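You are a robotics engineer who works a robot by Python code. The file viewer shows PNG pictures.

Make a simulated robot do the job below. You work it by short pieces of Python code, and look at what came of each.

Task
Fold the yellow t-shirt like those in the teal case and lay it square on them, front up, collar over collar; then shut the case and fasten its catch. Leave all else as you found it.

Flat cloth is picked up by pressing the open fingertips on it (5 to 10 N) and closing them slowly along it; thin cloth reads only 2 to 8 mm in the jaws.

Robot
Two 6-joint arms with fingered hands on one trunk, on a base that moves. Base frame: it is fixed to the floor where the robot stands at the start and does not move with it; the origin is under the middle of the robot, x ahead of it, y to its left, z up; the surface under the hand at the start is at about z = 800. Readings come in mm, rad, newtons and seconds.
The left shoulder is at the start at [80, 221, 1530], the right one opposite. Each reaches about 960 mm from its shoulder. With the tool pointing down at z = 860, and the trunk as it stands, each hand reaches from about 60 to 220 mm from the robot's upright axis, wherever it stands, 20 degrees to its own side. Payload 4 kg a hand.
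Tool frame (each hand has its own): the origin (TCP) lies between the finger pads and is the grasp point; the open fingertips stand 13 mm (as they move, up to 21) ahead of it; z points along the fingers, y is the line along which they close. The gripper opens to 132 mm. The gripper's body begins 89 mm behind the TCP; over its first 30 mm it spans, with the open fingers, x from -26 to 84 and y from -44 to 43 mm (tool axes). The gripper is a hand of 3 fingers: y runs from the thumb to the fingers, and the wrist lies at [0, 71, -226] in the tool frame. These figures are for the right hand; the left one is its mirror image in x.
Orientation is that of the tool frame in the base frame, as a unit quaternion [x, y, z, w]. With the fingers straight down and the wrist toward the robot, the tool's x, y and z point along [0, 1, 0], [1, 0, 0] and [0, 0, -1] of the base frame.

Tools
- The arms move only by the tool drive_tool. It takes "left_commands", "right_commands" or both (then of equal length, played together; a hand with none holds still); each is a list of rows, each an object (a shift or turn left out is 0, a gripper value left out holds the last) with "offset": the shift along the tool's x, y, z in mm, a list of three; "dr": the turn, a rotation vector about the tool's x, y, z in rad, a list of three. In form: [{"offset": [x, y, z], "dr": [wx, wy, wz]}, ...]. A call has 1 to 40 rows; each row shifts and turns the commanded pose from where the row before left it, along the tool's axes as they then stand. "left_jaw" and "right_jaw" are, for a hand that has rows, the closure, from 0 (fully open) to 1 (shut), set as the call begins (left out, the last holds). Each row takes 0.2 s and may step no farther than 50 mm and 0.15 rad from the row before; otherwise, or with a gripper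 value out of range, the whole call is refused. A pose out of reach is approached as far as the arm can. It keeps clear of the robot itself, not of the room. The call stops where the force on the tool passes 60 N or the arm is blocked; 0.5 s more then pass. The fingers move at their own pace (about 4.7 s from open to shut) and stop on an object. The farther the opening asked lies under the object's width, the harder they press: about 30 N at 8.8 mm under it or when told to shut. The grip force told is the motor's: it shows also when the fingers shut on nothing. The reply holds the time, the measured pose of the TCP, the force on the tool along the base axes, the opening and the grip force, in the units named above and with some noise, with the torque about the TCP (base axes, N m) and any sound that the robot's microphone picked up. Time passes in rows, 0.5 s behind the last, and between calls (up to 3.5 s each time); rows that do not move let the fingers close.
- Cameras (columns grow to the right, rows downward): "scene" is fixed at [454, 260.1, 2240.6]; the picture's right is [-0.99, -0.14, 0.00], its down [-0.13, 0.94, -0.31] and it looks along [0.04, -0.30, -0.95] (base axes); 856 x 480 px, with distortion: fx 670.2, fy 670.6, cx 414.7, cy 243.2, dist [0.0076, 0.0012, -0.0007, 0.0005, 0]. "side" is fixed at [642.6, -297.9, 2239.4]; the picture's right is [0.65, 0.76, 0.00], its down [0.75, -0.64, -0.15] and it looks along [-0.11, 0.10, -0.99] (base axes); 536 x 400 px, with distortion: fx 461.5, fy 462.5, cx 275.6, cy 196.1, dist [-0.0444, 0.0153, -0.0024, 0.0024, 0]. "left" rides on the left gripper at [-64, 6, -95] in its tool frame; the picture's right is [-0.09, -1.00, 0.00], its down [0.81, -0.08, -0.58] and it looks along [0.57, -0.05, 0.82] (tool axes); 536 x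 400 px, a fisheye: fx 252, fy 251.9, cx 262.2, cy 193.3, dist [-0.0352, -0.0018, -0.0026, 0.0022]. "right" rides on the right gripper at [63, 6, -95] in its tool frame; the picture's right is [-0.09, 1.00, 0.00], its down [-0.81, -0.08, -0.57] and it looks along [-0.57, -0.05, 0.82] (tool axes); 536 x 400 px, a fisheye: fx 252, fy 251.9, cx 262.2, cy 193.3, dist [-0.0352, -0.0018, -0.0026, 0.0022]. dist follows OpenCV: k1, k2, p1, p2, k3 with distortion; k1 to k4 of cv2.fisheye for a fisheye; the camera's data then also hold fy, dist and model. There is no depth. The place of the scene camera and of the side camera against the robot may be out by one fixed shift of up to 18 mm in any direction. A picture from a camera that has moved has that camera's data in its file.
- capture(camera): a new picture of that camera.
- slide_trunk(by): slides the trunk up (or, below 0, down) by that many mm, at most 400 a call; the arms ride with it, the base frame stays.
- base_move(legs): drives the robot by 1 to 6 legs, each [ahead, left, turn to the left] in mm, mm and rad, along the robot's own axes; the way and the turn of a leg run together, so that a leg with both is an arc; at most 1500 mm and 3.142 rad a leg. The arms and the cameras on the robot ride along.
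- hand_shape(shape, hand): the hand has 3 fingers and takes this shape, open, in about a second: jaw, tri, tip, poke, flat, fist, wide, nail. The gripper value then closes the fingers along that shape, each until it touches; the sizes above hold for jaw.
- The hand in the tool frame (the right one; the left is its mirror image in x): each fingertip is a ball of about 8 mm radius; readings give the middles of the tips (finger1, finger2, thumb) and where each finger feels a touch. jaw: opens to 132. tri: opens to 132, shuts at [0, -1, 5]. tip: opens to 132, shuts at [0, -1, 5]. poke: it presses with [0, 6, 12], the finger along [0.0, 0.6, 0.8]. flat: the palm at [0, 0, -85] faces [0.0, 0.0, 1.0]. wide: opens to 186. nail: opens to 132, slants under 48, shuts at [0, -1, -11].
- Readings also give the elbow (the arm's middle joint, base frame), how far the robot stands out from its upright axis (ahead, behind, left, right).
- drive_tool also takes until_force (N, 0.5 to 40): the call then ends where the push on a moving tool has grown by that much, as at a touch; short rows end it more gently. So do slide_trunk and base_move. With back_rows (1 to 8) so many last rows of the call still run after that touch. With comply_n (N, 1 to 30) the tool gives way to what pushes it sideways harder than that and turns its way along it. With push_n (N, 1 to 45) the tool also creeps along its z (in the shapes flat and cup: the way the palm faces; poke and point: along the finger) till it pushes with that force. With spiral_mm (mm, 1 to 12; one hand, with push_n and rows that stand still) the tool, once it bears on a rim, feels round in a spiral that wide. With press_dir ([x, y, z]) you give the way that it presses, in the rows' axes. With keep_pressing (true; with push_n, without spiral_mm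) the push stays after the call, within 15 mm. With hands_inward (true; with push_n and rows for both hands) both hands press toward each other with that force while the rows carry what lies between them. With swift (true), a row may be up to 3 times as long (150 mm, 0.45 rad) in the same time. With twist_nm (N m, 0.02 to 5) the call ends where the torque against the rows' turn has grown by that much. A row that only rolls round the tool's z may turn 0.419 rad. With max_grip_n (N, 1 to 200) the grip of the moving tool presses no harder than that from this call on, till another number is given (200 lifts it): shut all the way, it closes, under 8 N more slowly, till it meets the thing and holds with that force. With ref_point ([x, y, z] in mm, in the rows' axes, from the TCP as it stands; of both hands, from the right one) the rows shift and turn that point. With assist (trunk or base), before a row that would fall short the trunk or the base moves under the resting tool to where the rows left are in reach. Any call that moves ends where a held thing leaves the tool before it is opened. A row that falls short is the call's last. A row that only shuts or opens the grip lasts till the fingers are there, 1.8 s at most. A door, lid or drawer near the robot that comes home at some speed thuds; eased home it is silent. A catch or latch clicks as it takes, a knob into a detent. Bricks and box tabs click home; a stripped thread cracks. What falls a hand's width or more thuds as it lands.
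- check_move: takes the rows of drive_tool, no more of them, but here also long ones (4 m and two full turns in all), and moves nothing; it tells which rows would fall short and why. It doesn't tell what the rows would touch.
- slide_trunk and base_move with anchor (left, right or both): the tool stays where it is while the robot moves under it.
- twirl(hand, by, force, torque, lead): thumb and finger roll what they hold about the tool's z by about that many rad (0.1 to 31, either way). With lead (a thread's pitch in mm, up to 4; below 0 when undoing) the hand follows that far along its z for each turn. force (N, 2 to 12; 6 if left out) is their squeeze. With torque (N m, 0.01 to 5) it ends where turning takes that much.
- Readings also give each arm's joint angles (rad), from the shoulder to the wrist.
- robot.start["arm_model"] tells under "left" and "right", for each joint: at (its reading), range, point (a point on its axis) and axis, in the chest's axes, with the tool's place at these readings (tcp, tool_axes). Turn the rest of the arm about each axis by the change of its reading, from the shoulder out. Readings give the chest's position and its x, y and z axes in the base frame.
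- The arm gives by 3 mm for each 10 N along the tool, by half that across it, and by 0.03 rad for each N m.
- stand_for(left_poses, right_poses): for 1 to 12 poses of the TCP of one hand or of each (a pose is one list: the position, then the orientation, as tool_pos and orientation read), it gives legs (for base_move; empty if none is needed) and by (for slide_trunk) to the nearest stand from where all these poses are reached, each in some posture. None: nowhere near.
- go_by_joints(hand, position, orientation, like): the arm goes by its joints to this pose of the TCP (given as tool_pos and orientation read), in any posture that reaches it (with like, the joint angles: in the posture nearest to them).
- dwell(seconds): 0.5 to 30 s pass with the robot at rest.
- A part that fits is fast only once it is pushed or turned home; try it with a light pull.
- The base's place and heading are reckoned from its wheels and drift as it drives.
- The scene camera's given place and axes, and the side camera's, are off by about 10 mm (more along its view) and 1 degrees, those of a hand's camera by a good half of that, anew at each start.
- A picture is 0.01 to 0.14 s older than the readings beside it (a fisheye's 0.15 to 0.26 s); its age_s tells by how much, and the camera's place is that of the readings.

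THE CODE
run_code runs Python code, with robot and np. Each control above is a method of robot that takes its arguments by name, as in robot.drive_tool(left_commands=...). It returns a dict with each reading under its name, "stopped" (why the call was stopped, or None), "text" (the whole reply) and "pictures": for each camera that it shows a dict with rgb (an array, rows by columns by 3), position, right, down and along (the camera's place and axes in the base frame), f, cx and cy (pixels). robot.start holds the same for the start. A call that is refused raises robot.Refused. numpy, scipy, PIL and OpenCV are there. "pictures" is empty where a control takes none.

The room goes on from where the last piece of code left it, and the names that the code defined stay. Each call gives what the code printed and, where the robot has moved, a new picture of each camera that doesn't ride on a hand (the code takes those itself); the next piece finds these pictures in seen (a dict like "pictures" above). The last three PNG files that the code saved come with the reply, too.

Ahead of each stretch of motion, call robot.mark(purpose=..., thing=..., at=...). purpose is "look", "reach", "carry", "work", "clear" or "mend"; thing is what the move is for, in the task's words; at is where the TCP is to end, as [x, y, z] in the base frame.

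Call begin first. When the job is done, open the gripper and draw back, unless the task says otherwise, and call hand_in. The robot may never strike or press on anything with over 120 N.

Request:
begin()

```text
The code runs in /workdir/runs/start0.
clock: 0.0
left_tool_pos: [565.7, 378.7, 907.8]
left_orientation: [0.708, 0.706, -0.001, 0.001]
left_force: [0.0, 0.0, 0.0]
left_torque: [0.0, 0.0, 0.0]
left_opening: 132.0
left_grip_force: 0.0
left_shape: jaw
left_fingertips: [[-11.7, 73.9, 4.9], [12.1, 74.0, 4.9], [-0.1, -75.0, 3.9]]
left_joint angles: [0.278, 0.62, 0.0, 0.733, -0.197, -2.021, -0.304]
left_elbow: [319.0, 289.0, 1247.0]
right_tool_pos: [635.1, -142.5, 961.0]
right_orientation: [0.707, 0.707, -0.001, 0.0]
right_force: [0.0, 0.0, 0.0]
right_torque: [0.0, 0.0, 0.0]
right_opening: 132.0
right_grip_force: 0.0
right_shape: jaw
right_fingertips: [[11.7, 74.0, 5.2], [-11.4, 74.8, 5.8], [-0.7, -74.8, 4.1]]
right_joint angles: [-0.124, 0.834, 0.0, 0.499, 0.089, -2.025, 0.134]
right_elbow: [381.0, -183.0, 1306.0]
trunk travel left (down, up): [-783.0, 57.0]
robot x, y, heading: [0.9, -1.4, 0.0]
stands out: [760.0, 290.0, 430.0, 300.0]
chest position: [5.5, 1.0, 1530.1]
chest axes: [[1.0, 0.0, -0.0036], [0.0, 1.0, -0.0007], [0.0036, 0.0007, 1.0]]
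at 0 s; pictures: scene, side
```

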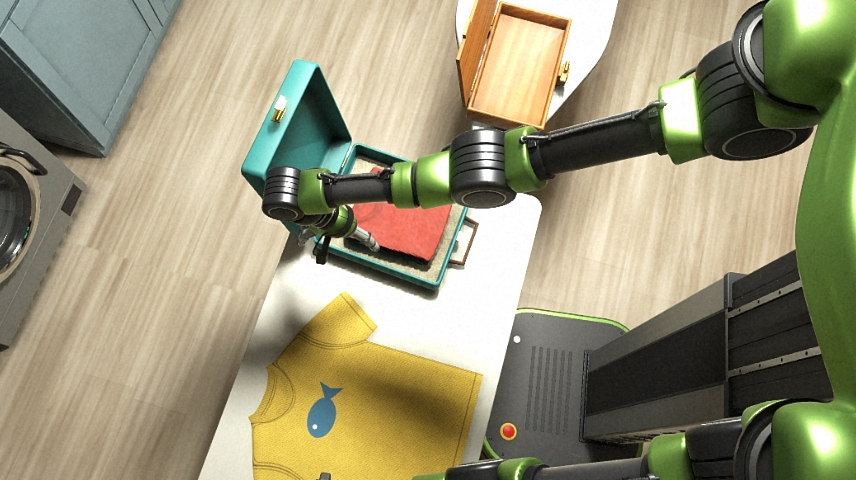

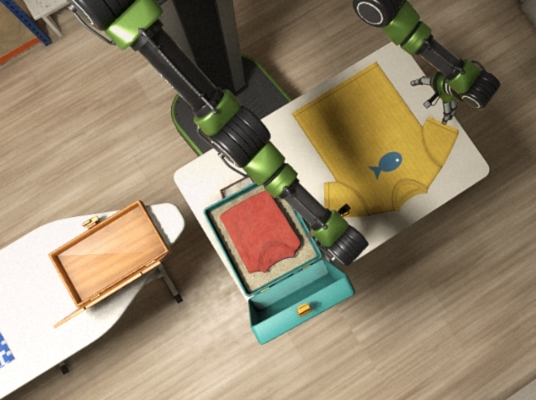

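```python
import numpy as np, cv2
from PIL import Image
print(robot.start.keys())
print(robot.start['text'])
P={}
for c in ['scene','side','left','right']:
    r=robot.capture(camera=c)
    P[c]=r['pictures'][c]
    print(c,{k:v for k,v in P[c].items() if k!='rgb'})
Image.fromarray(P['left']['rgb']).resize((1072,800),Image.LANCZOS).save('l.png')
Image.fromarray(P['right']['rgb']).resize((1072,800),Image.LANCZOS).save('r.png')
Image.fromarray(P['side']['rgb']).resize((1608,1200),Image.LANCZOS).save('s.png')
print(robot.start['arm_model'])
```

```text
dict_keys(['stopped', 'text', 'clock', 'left_tool_pos', 'left_orientation', 'left_force', 'left_torque', 'left_opening', 'left_grip_force', 'left_shape', 'left_fingertips', 'left_joint angles', 'left_elbow', 'right_tool_pos', 'right_orientation', 'right_force', 'right_torque', 'right_opening', 'right_grip_force', 'right_shape', 'right_fingertips', 'right_joint angles', 'right_elbow', 'trunk travel left (down, up)', 'robot x, y, heading', 'stands out', 'chest position', 'chest axes', 'pictures', 'arm_model'])
clock: 0.0
left_tool_pos: [565.7, 378.7, 907.8]
left_orientation: [0.708, 0.706, -0.001, 0.001]
left_force: [0.0, 0.0, 0.0]
left_torque: [0.0, 0.0, 0.0]
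left_opening: 132.0
left_grip_force: 0.0
left_shape: jaw
left_fingertips: [[-11.7, 73.9, 4.9], [12.1, 74.0, 4.9], [-0.1, -75.0, 3.9]]
left_joint angles: [0.278, 0.62, 0.0, 0.733, -0.197, -2.021, -0.304]
left_elbow: [319.0, 289.0, 1247.0]
right_tool_pos: [635.1, -142.5, 961.0]
right_orientation: [0.707, 0.707, -0.001, 0.0]
right_force: [0.0, 0.0, 0.0]
right_torque: [0.0, 0.0, 0.0]
right_opening: 132.0
right_grip_force: 0.0
right_shape: jaw
right_fingertips: [[11.7, 74.0, 5.2], [-11.4, 74.8, 5.8], [-0.7, -74.8, 4.1]]
right_joint angles: [-0.124, 0.834, 0.0, 0.499, 0.089, -2.025, 0.134]
right_elbow: [381.0, -183.0, 1306.0]
trunk travel left (down, up): [-783.0, 57.0]
robot x, y, heading: [0.9, -1.4, 0.0]
stands out: [760.0, 290.0, 430.0, 300.0]
chest position: [5.5, 1.0, 1530.1]
chest axes: [[1.0, 0.0, -0.0036], [0.0, 1.0, -0.0007], [0.0036, 0.0007, 1.0]]
scene {'position': array([ 454. ,  260.1, 2240.6]), 'right': array([-0.9908, -0.1354,  0.    ]), 'down': array([-0.1288,  0.9427, -0.3078]), 'along': array([ 0.0417, -0.305 , -0.9514]), 'f': 670.2, 'cx': 414.7, 'cy': 243.2, 'fy': 670.6, 'dist': array([ 0.0076,  0.0012, -0.0007,  0.0005,  0.    ]), 'model': 'radial', 'age_s': 0.05}
side {'position': array([ 642.6, -297.9, 2239.4]), 'right': array([0.6503, 0.7597, 0.    ]), 'down': array([ 0.7513, -0.6431, -0.1484]), 'along': array([-0.1127,  0.0965, -0.9889]), 'f': 461.5, 'cx': 275.6, 'cy': 196.1, 'fy': 462.5, 'dist': array([-0.0444,  0.0153, -0.0024,  0.0024,  0.    ]), 'model': 'radial', 'age_s': 0.042}
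left {'position': array([ 571.9,  314.7, 1002.7]), 'right': array([-0.9958, -0.0916,  0.0024]), 'down': array([-0.0738,  0.8159,  0.5734]), 'along': array([-0.0545,  0.5709, -0.8192]), 'f': 252.0, 'cx': 262.2, 'cy': 193.3, 'fy': 251.9, 'dist': array([-0.0352, -0.0018, -0.0026,  0.0022]), 'model': 'fisheye', 'age_s': 0.232}
right {'position': array([ 641.2,  -79.1, 1055.7]), 'right': array([ 0.9957, -0.0925, -0.0023]), 'down': array([-0.0742, -0.8133,  0.5771]), 'along': array([-0.0553, -0.5744, -0.8168]), 'f': 252.0, 'cx': 262.2, 'cy': 193.3, 'fy': 251.9, 'dist': array([-0.0352, -0.0018, -0.0026,  0.0022]), 'model': 'fisheye', 'age_s': 0.206}
{'left': {'at': [0.27751, 0.61977, 0.0, 0.73321, -0.1967, -2.02161, -0.30351], 'range': [[-1.8675, 1.8675], [-1.15192, 2.16421], [0.0, 0.0], [0.03491, 2.56563], [-2.86234, 2.86234], [-2.00713, 2.00713], [-3.00197, 3.00197]], 'point': [[74.1, 219.8, 104.2], [74.5, 219.8, 0.6], [137.6, 237.8, -90.8], [314.7, 288.1, -281.7], [409.8, 315.2, -342.1], [628.4, 377.4, -391.5], [583.7, 377.5, -445.4]], 'axis': [[-0.0036, -0.0007, 1.0], [0.2739, -0.9618, 0.0004], [0.0, 0.0, 0.0], [0.2739, -0.9618, 0.0004], [-0.9398, -0.2676, 0.2125], [0.2287, -0.9547, -0.1906], [0.6379, -0.0009, 0.7701]], 'slides': [False, False, False, False, False, False, False], 'tcp': [559.1, 377.5, -617.5], 'tool_axes': [[0.0016, 1.0, -0.0001], [1.0, -0.0016, 0.0064], [0.0064, -0.0001, -1.0]]}, 'right': {'at': [-0.12444, 0.83392, 0.0, 0.49969, 0.08831, -2.02441, 0.13491], 'range': [[-1.8675, 1.8675], [-1.15192, 2.16421], [0.0, 0.0], [0.03491, 2.56563], [-2.86234, 2.86234], [-2.00713, 2.00713], [-3.00197, 3.00197]], 'point': [[74.1, -221.9, 103.9], [74.5, -221.8, 0.3], [157.4, -211.4, -75.0], [376.1, -184.1, -222.5], [473.1, -171.9, -284.7], [697.6, -143.8, -338.5], [652.9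, -143.8, -392.4]], 'axis': [[0.0036, 0.0007, -1.0], [0.1241, -0.9923, -0.0002], [0.0, 0.0, 0.0], [0.1241, -0.9923, -0.0002], [0.9653, 0.1208, -0.2313], [0.1034, -0.9909, -0.086], [-0.6384, 0.0002, -0.7697]], 'slides': [False, False, False, False, False, False, False], 'tcp': [628.2, -143.8, -564.5], 'tool_axes': [[0.0002, 1.0, 0.0001], [1.0, -0.0002, 0.0057], [0.0057, 0.0001, -1.0]]}}
at 0 s; pictures: l.png, r.png, s.png
```

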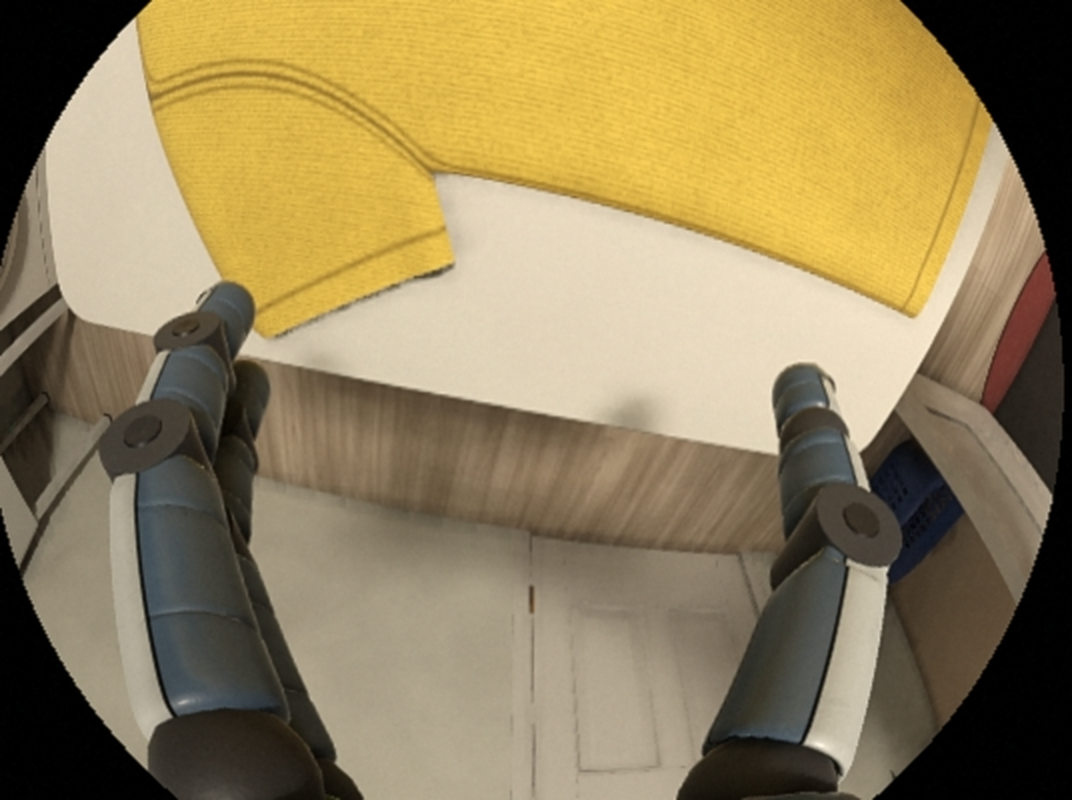

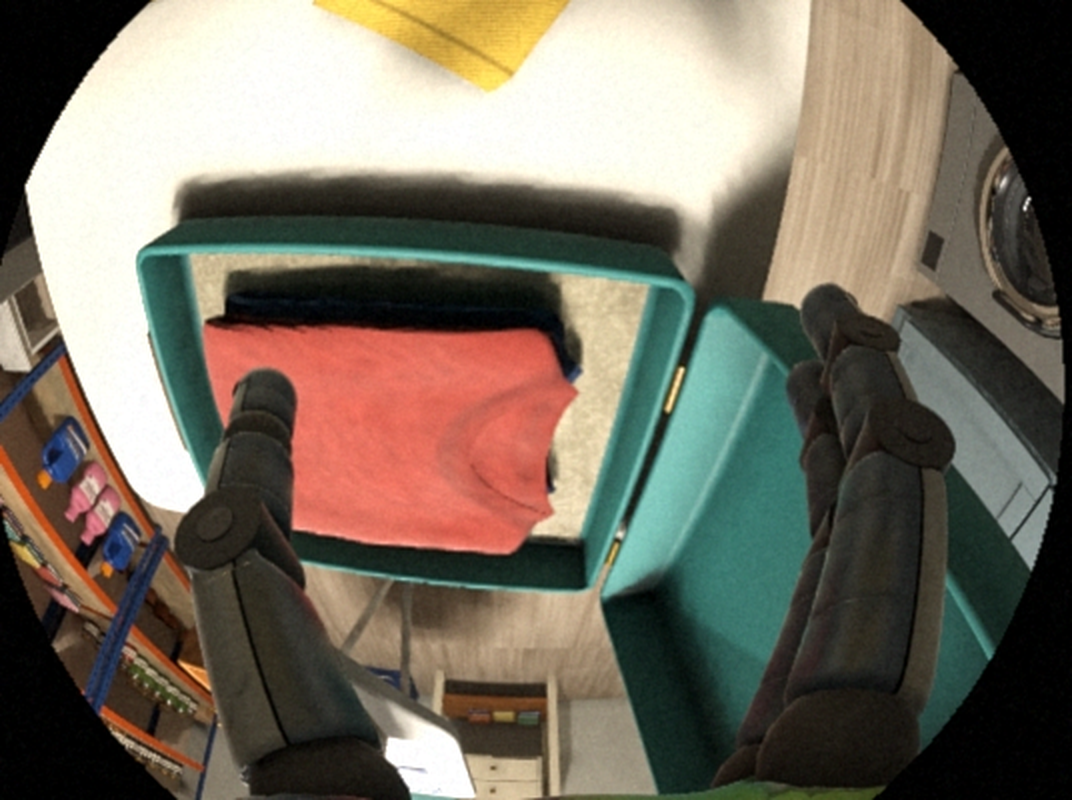

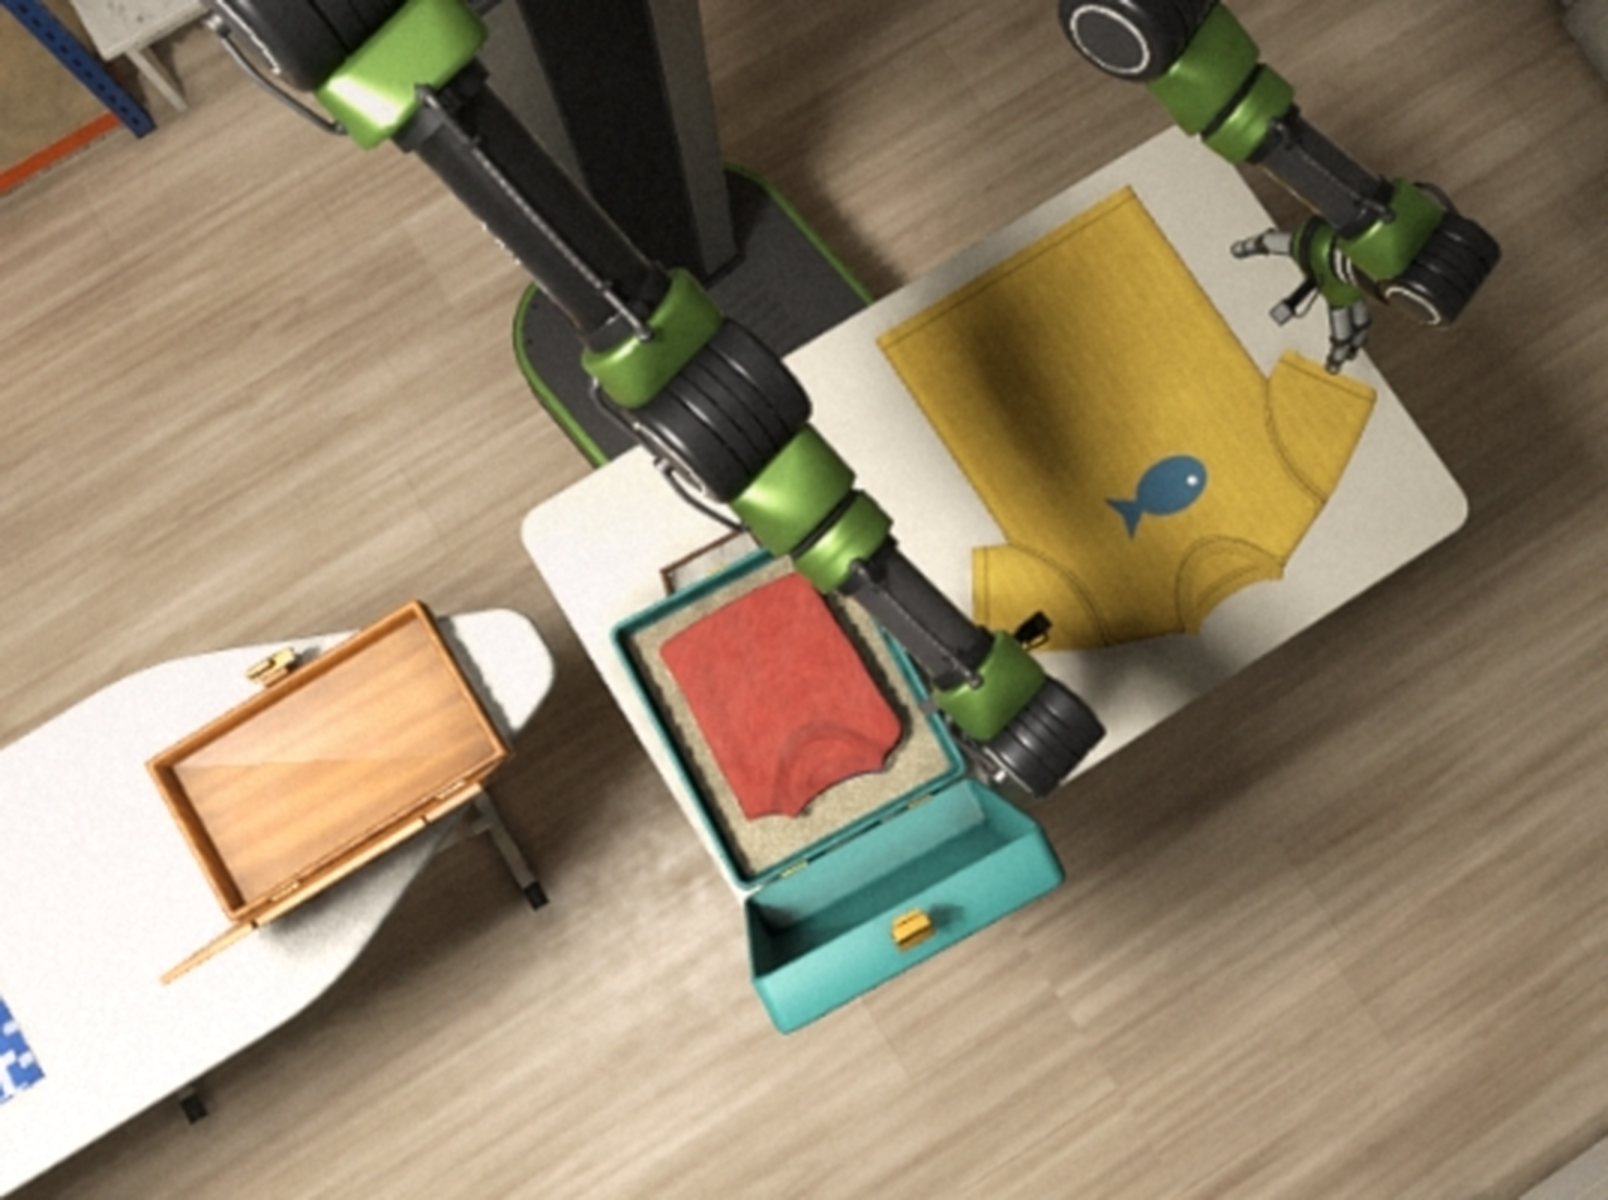

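```python
from scipy.spatial.transform import Rotation as R
def proj(p,X):
    X=np.asarray(X,float); sh=X.shape[:-1]
    d=X.reshape(-1,3)-np.array(p['position'])
    M=np.array([p['right'],p['down'],p['along']])
    c=d@M.T
    k=p['dist']
    if p['model']=='fisheye':
        r=np.hypot(c[:,0],c[:,1]); th=np.arctan2(r,c[:,2])
        td=th*(1+k[0]*th**2+k[1]*th**4+k[2]*th**6+k[3]*th**8)
        u=td*c[:,0]/np.maximum(r,1e-9); v=td*c[:,1]/np.maximum(r,1e-9)
        u[th>1.5]=1e3
    else:
        x=c[:,0]/c[:,2];y=c[:,1]/c[:,2];r2=x*x+y*y
        g=1+k[0]*r2+k[1]*r2**2+k[4]*r2**3
        u=x*g+2*k[2]*x*y+k[3]*(r2+2*x*x); v=y*g+k[2]*(r2+2*y*y)+2*k[3]*x*y
    return np.stack([u*p['f']+p['cx'],v*p['fy']+p['cy']],-1).reshape(*sh,2)
def ray(p,uv):
    K=np.array([[p['f'],0,p['cx']],[0,p['fy'],p['cy']],[0,0,1]])
    a=np.array(uv,float).reshape(1,1,2)
    if p['model']=='fisheye':
        x=(uv[0]-p['cx'])/p['f'];y=(uv[1]-p['cy'])/p['fy'];td=np.hypot(x,y);th=td;k=p['dist']
        for _ in range(30): th=td/(1+k[0]*th**2+k[1]*th**4+k[2]*th**6+k[3]*th**8)
        c=np.array([np.sin(th)*x/td,np.sin(th)*y/td,np.cos(th)])
    else:
        n=cv2.undistortPoints(a,K,np.array(p['dist']))[0,0]; c=np.array([n[0],n[1],1])
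    d=c@np.array([p['right'],p['down'],p['along']])
    return d/np.linalg.norm(d)
def onz(p,uv,z):
    d=ray(p,uv);o=np.array(p['position']);return o+d*(z-o[2])/d[2]
def tri(obs):
    A=np.zeros((3,3));b=np.zeros(3)
    for p,uv in obs:
        d=ray(p,uv);M=np.eye(3)-np.outer(d,d);A+=M;b+=M@np.array(p['position'])
    X=np.linalg.solve(A,b)
    return X.round(1),[ (proj(p,X)-uv).round(1) for p,uv in obs]
def ortho(p,z=800,xr=(250,950),yr=(-500,550),s=1.3,grid=50,name=None):
    # up = +x, left = +y
    xs=np.arange(xr[1],xr[0],-1/s);ys=np.arange(yr[1],yr[0],-1/s)
    Y,X=np.meshgrid(ys,xs)
    uv=proj(p,np.stack([X,Y,np.full_like(X,z)],-1)).astype(np.float32)
    im=cv2.remap(p['rgb'],uv[...,0],uv[...,1],cv2.INTER_CUBIC)
    im=np.ascontiguousarray(im)
    if grid:
        ov=im.copy()
        for x in range(int(np.ceil(xr[0]/grid)*grid),xr[1],grid):
            r=int(round((xr[1]-x)*s));cv2.line(ov,(0,r),(im.shape[1],r),(0,0,255),1);cv2.putText(im,str(x),(2,r-2),0,0.4,(255,0,255),1);cv2.putText(ov,str(x),(2,r-2),0,0.4,(255,0,255),1)
        for y in range(int(np.ceil(yr[0]/grid)*grid),yr[1],grid):
            c=int(round((yr[1]-y)*s));cv2.line(ov,(c,0),(c,im.shape[0]),(0,0,255),1);cv2.putText(im,str(y),(c+2,12),0,0.4,(255,0,255),1);cv2.putText(ov,str(y),(c+2,12),0,0.4,(255,0,255),1)
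        im=cv2.addWeighted(im,0.7,ov,0.3,0)
    if name: Image.fromarray(im).save(name)
    return im
P0=dict(P)
ortho(P['side'],name='o1.png');ortho(P['scene'],name='o2.png');
Image.fromarray(P['scene']['rgb']).resize((1712,960),Image.LANCZOS).save('sc.png')
```

```text
at 0 s; pictures: o1.png, o2.png, sc.png
```

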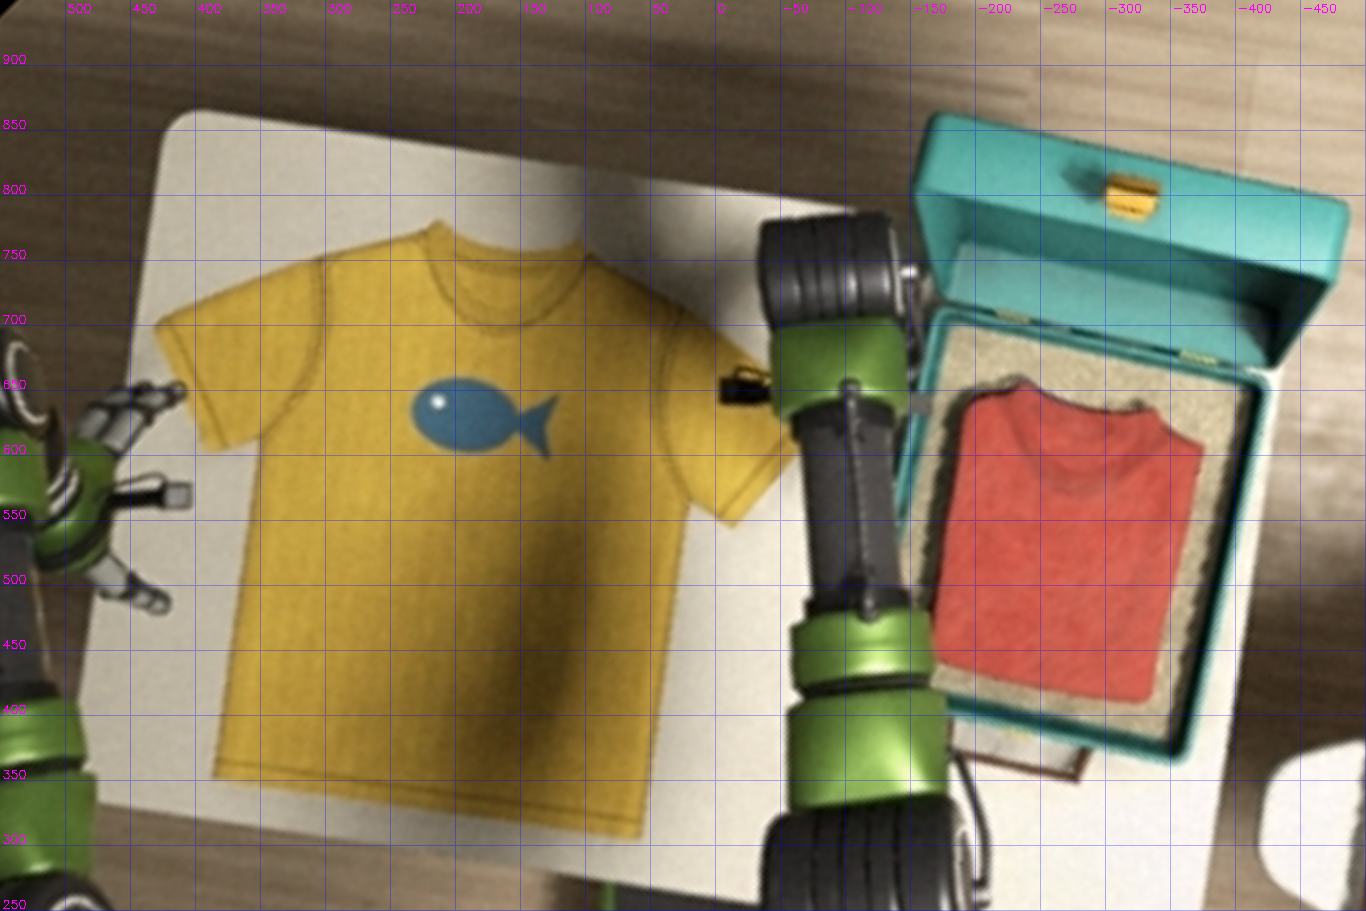

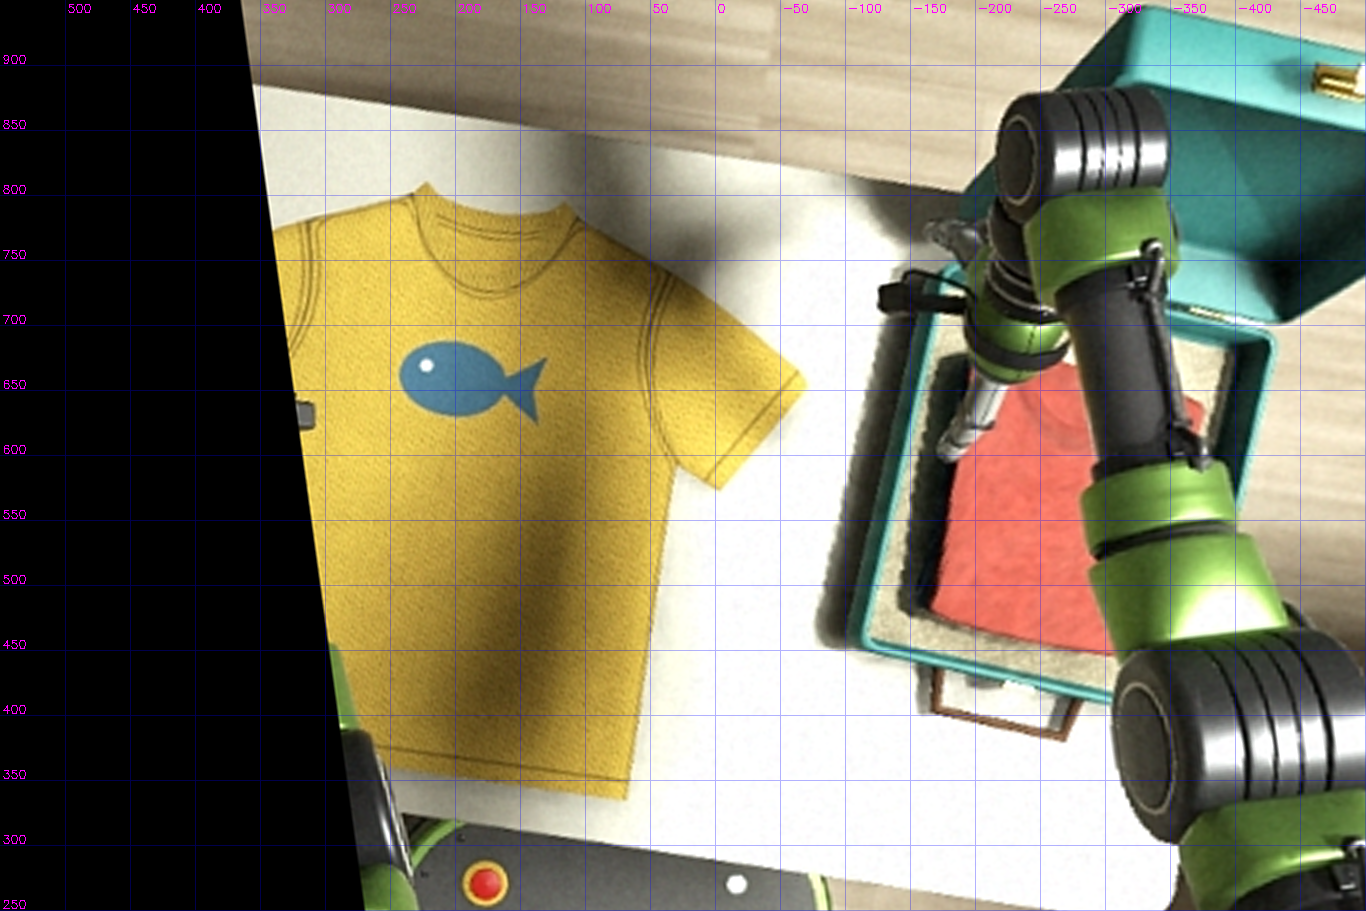

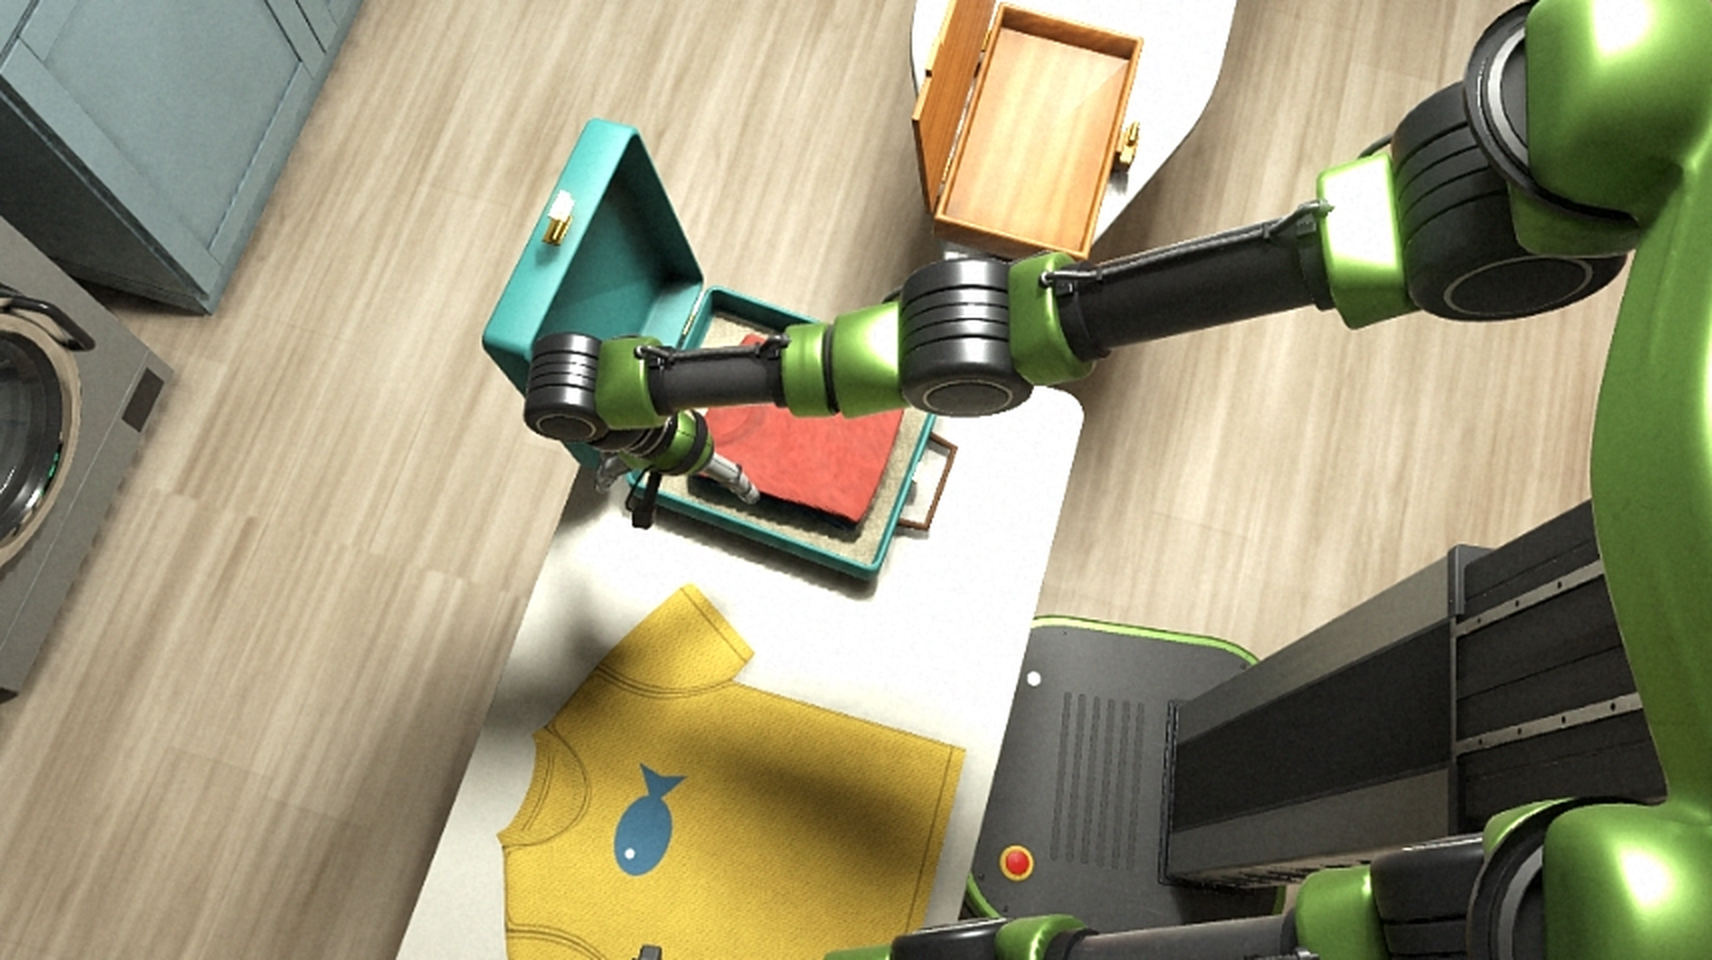

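```python
ortho(P['left'],xr=(250,950),yr=(150,550),s=1.6,name='o1.png');ortho(P['right'],xr=(300,900),yr=(-500,100),s=1.8,name='o2.png');
ortho(P['right'],z=840,xr=(300,900),yr=(-500,100),s=1.8,name='o3.png');
```

```text
at 0 s; pictures: o1.png, o2.png, o3.png
```

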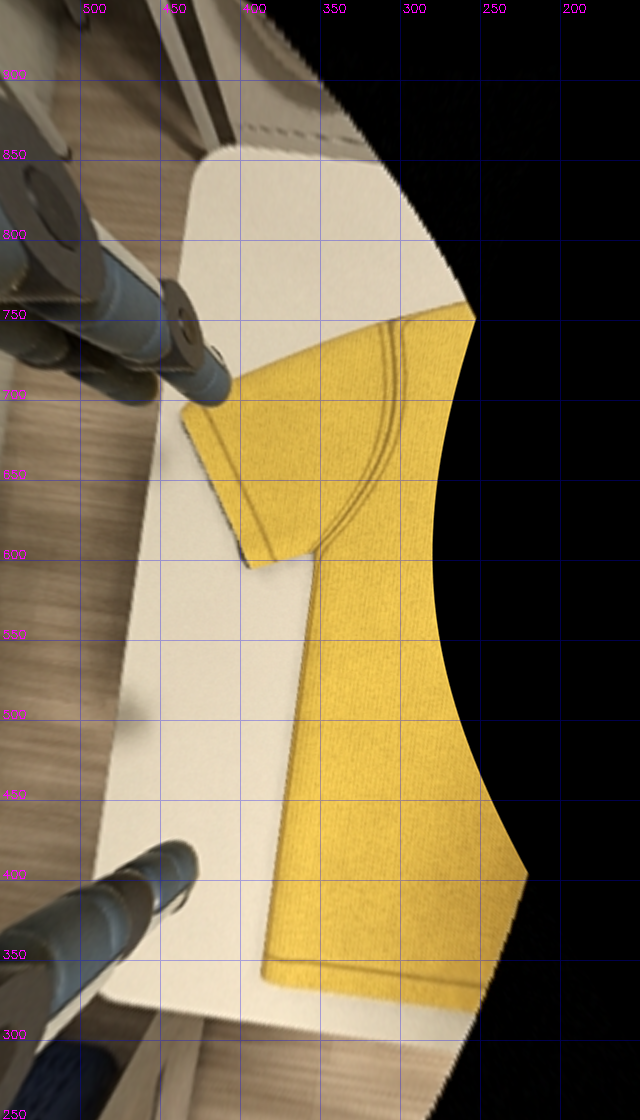

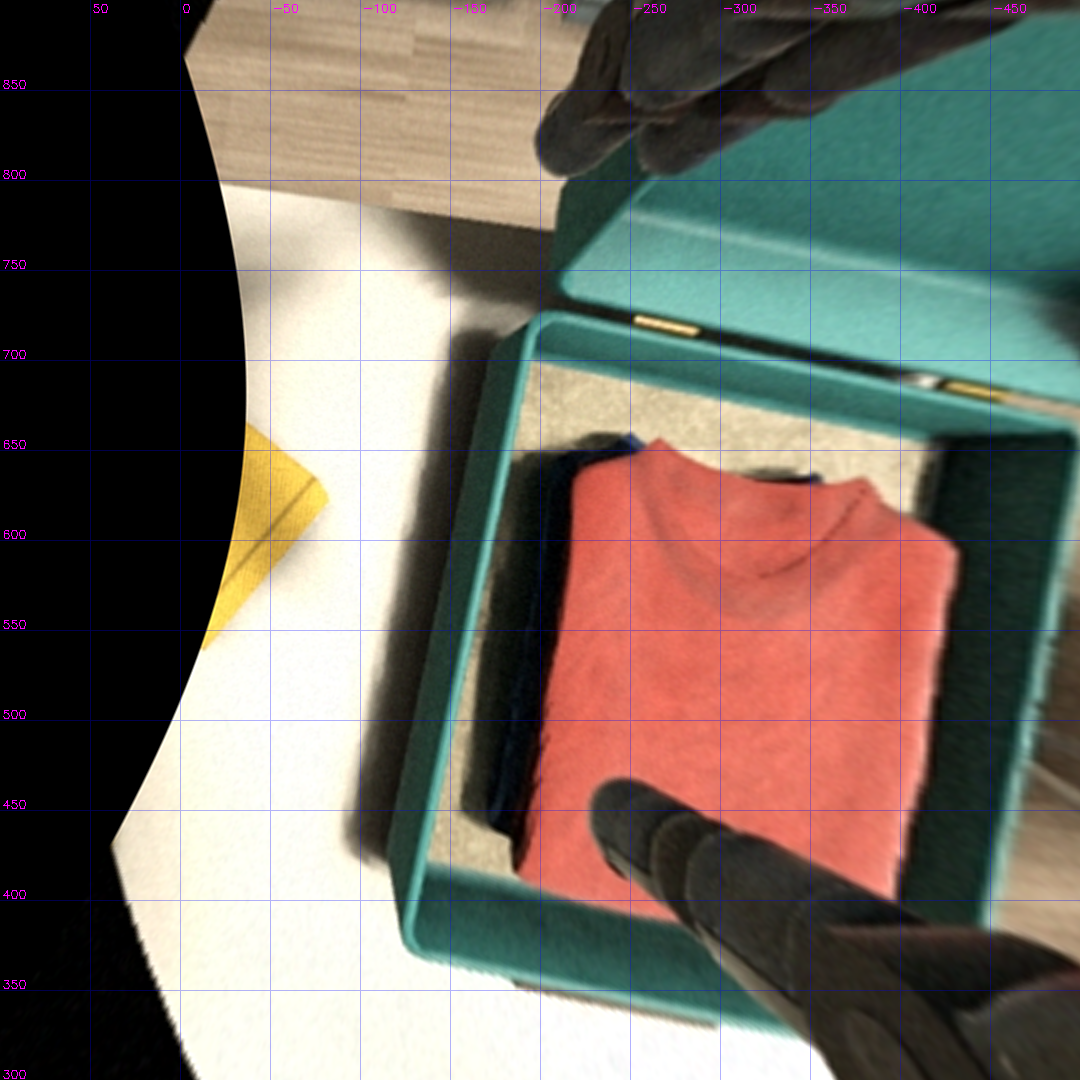

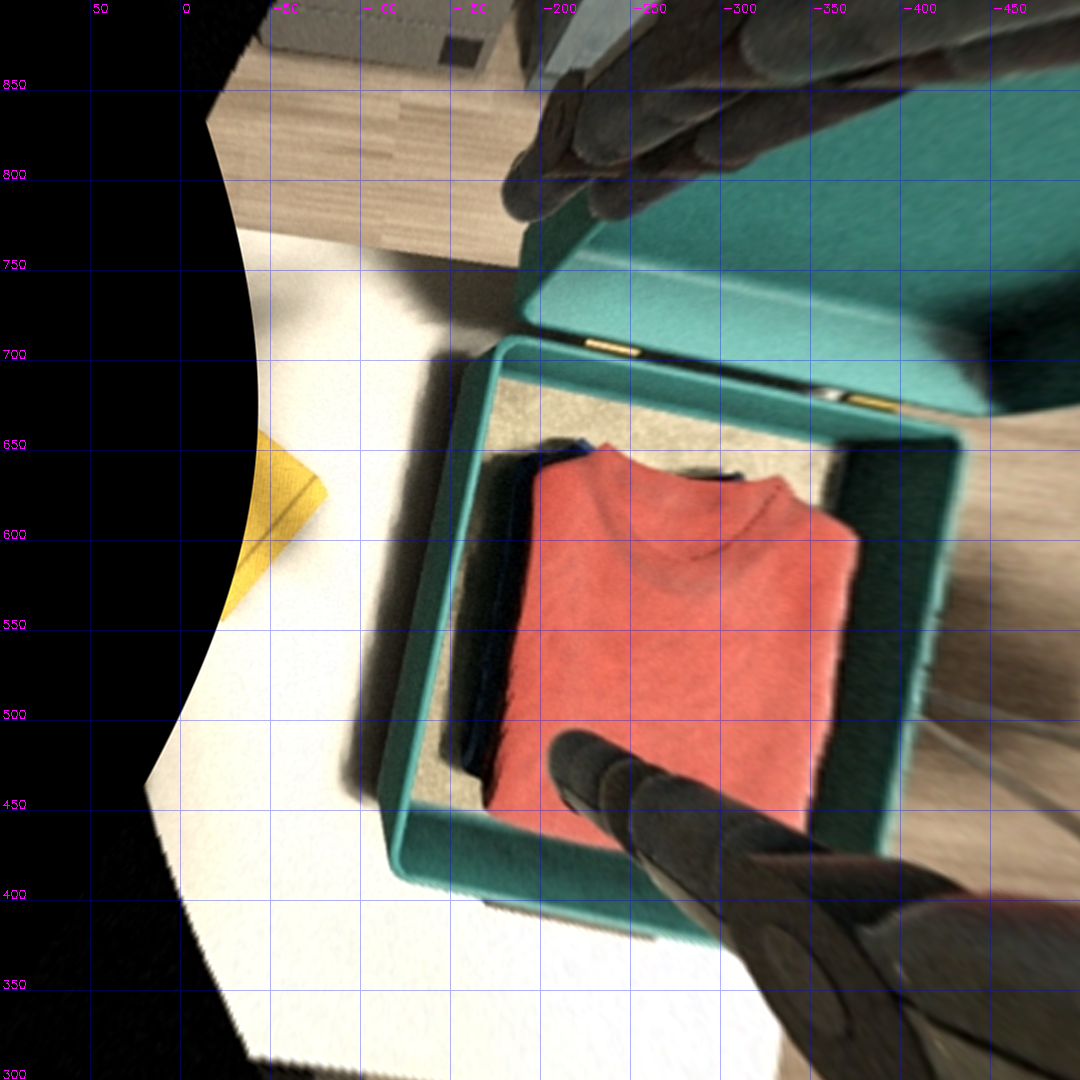

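```python
def avg(c,n=6):
    ps=[robot.capture(camera=c)['pictures'][c] for _ in range(n)]
    p=dict(ps[-1]);p['rgb']=np.mean([q['rgb'].astype(float) for q in ps],0).round().astype(np.uint8);return p
def crop(p,box,k,name,gam=1):
    im=p['rgb']
    if gam!=1: im=(255*(im/255.)**gam).astype(np.uint8)
    Image.fromarray(im).crop(box).resize(((box[2]-box[0])*k,(box[3]-box[1])*k),Image.BICUBIC).save(name)
for c in P0: P0[c]=avg(c)
crop(P0['left'],(100,60,300,190),7,'a.png')
crop(P0['right'],(60,100,360,310),5,'b.png',0.55)
crop(P0['scene'],(230,50,500,310),5,'c.png',0.8)
```

```text
at 0 s; pictures: a.png, b.png, c.png
```

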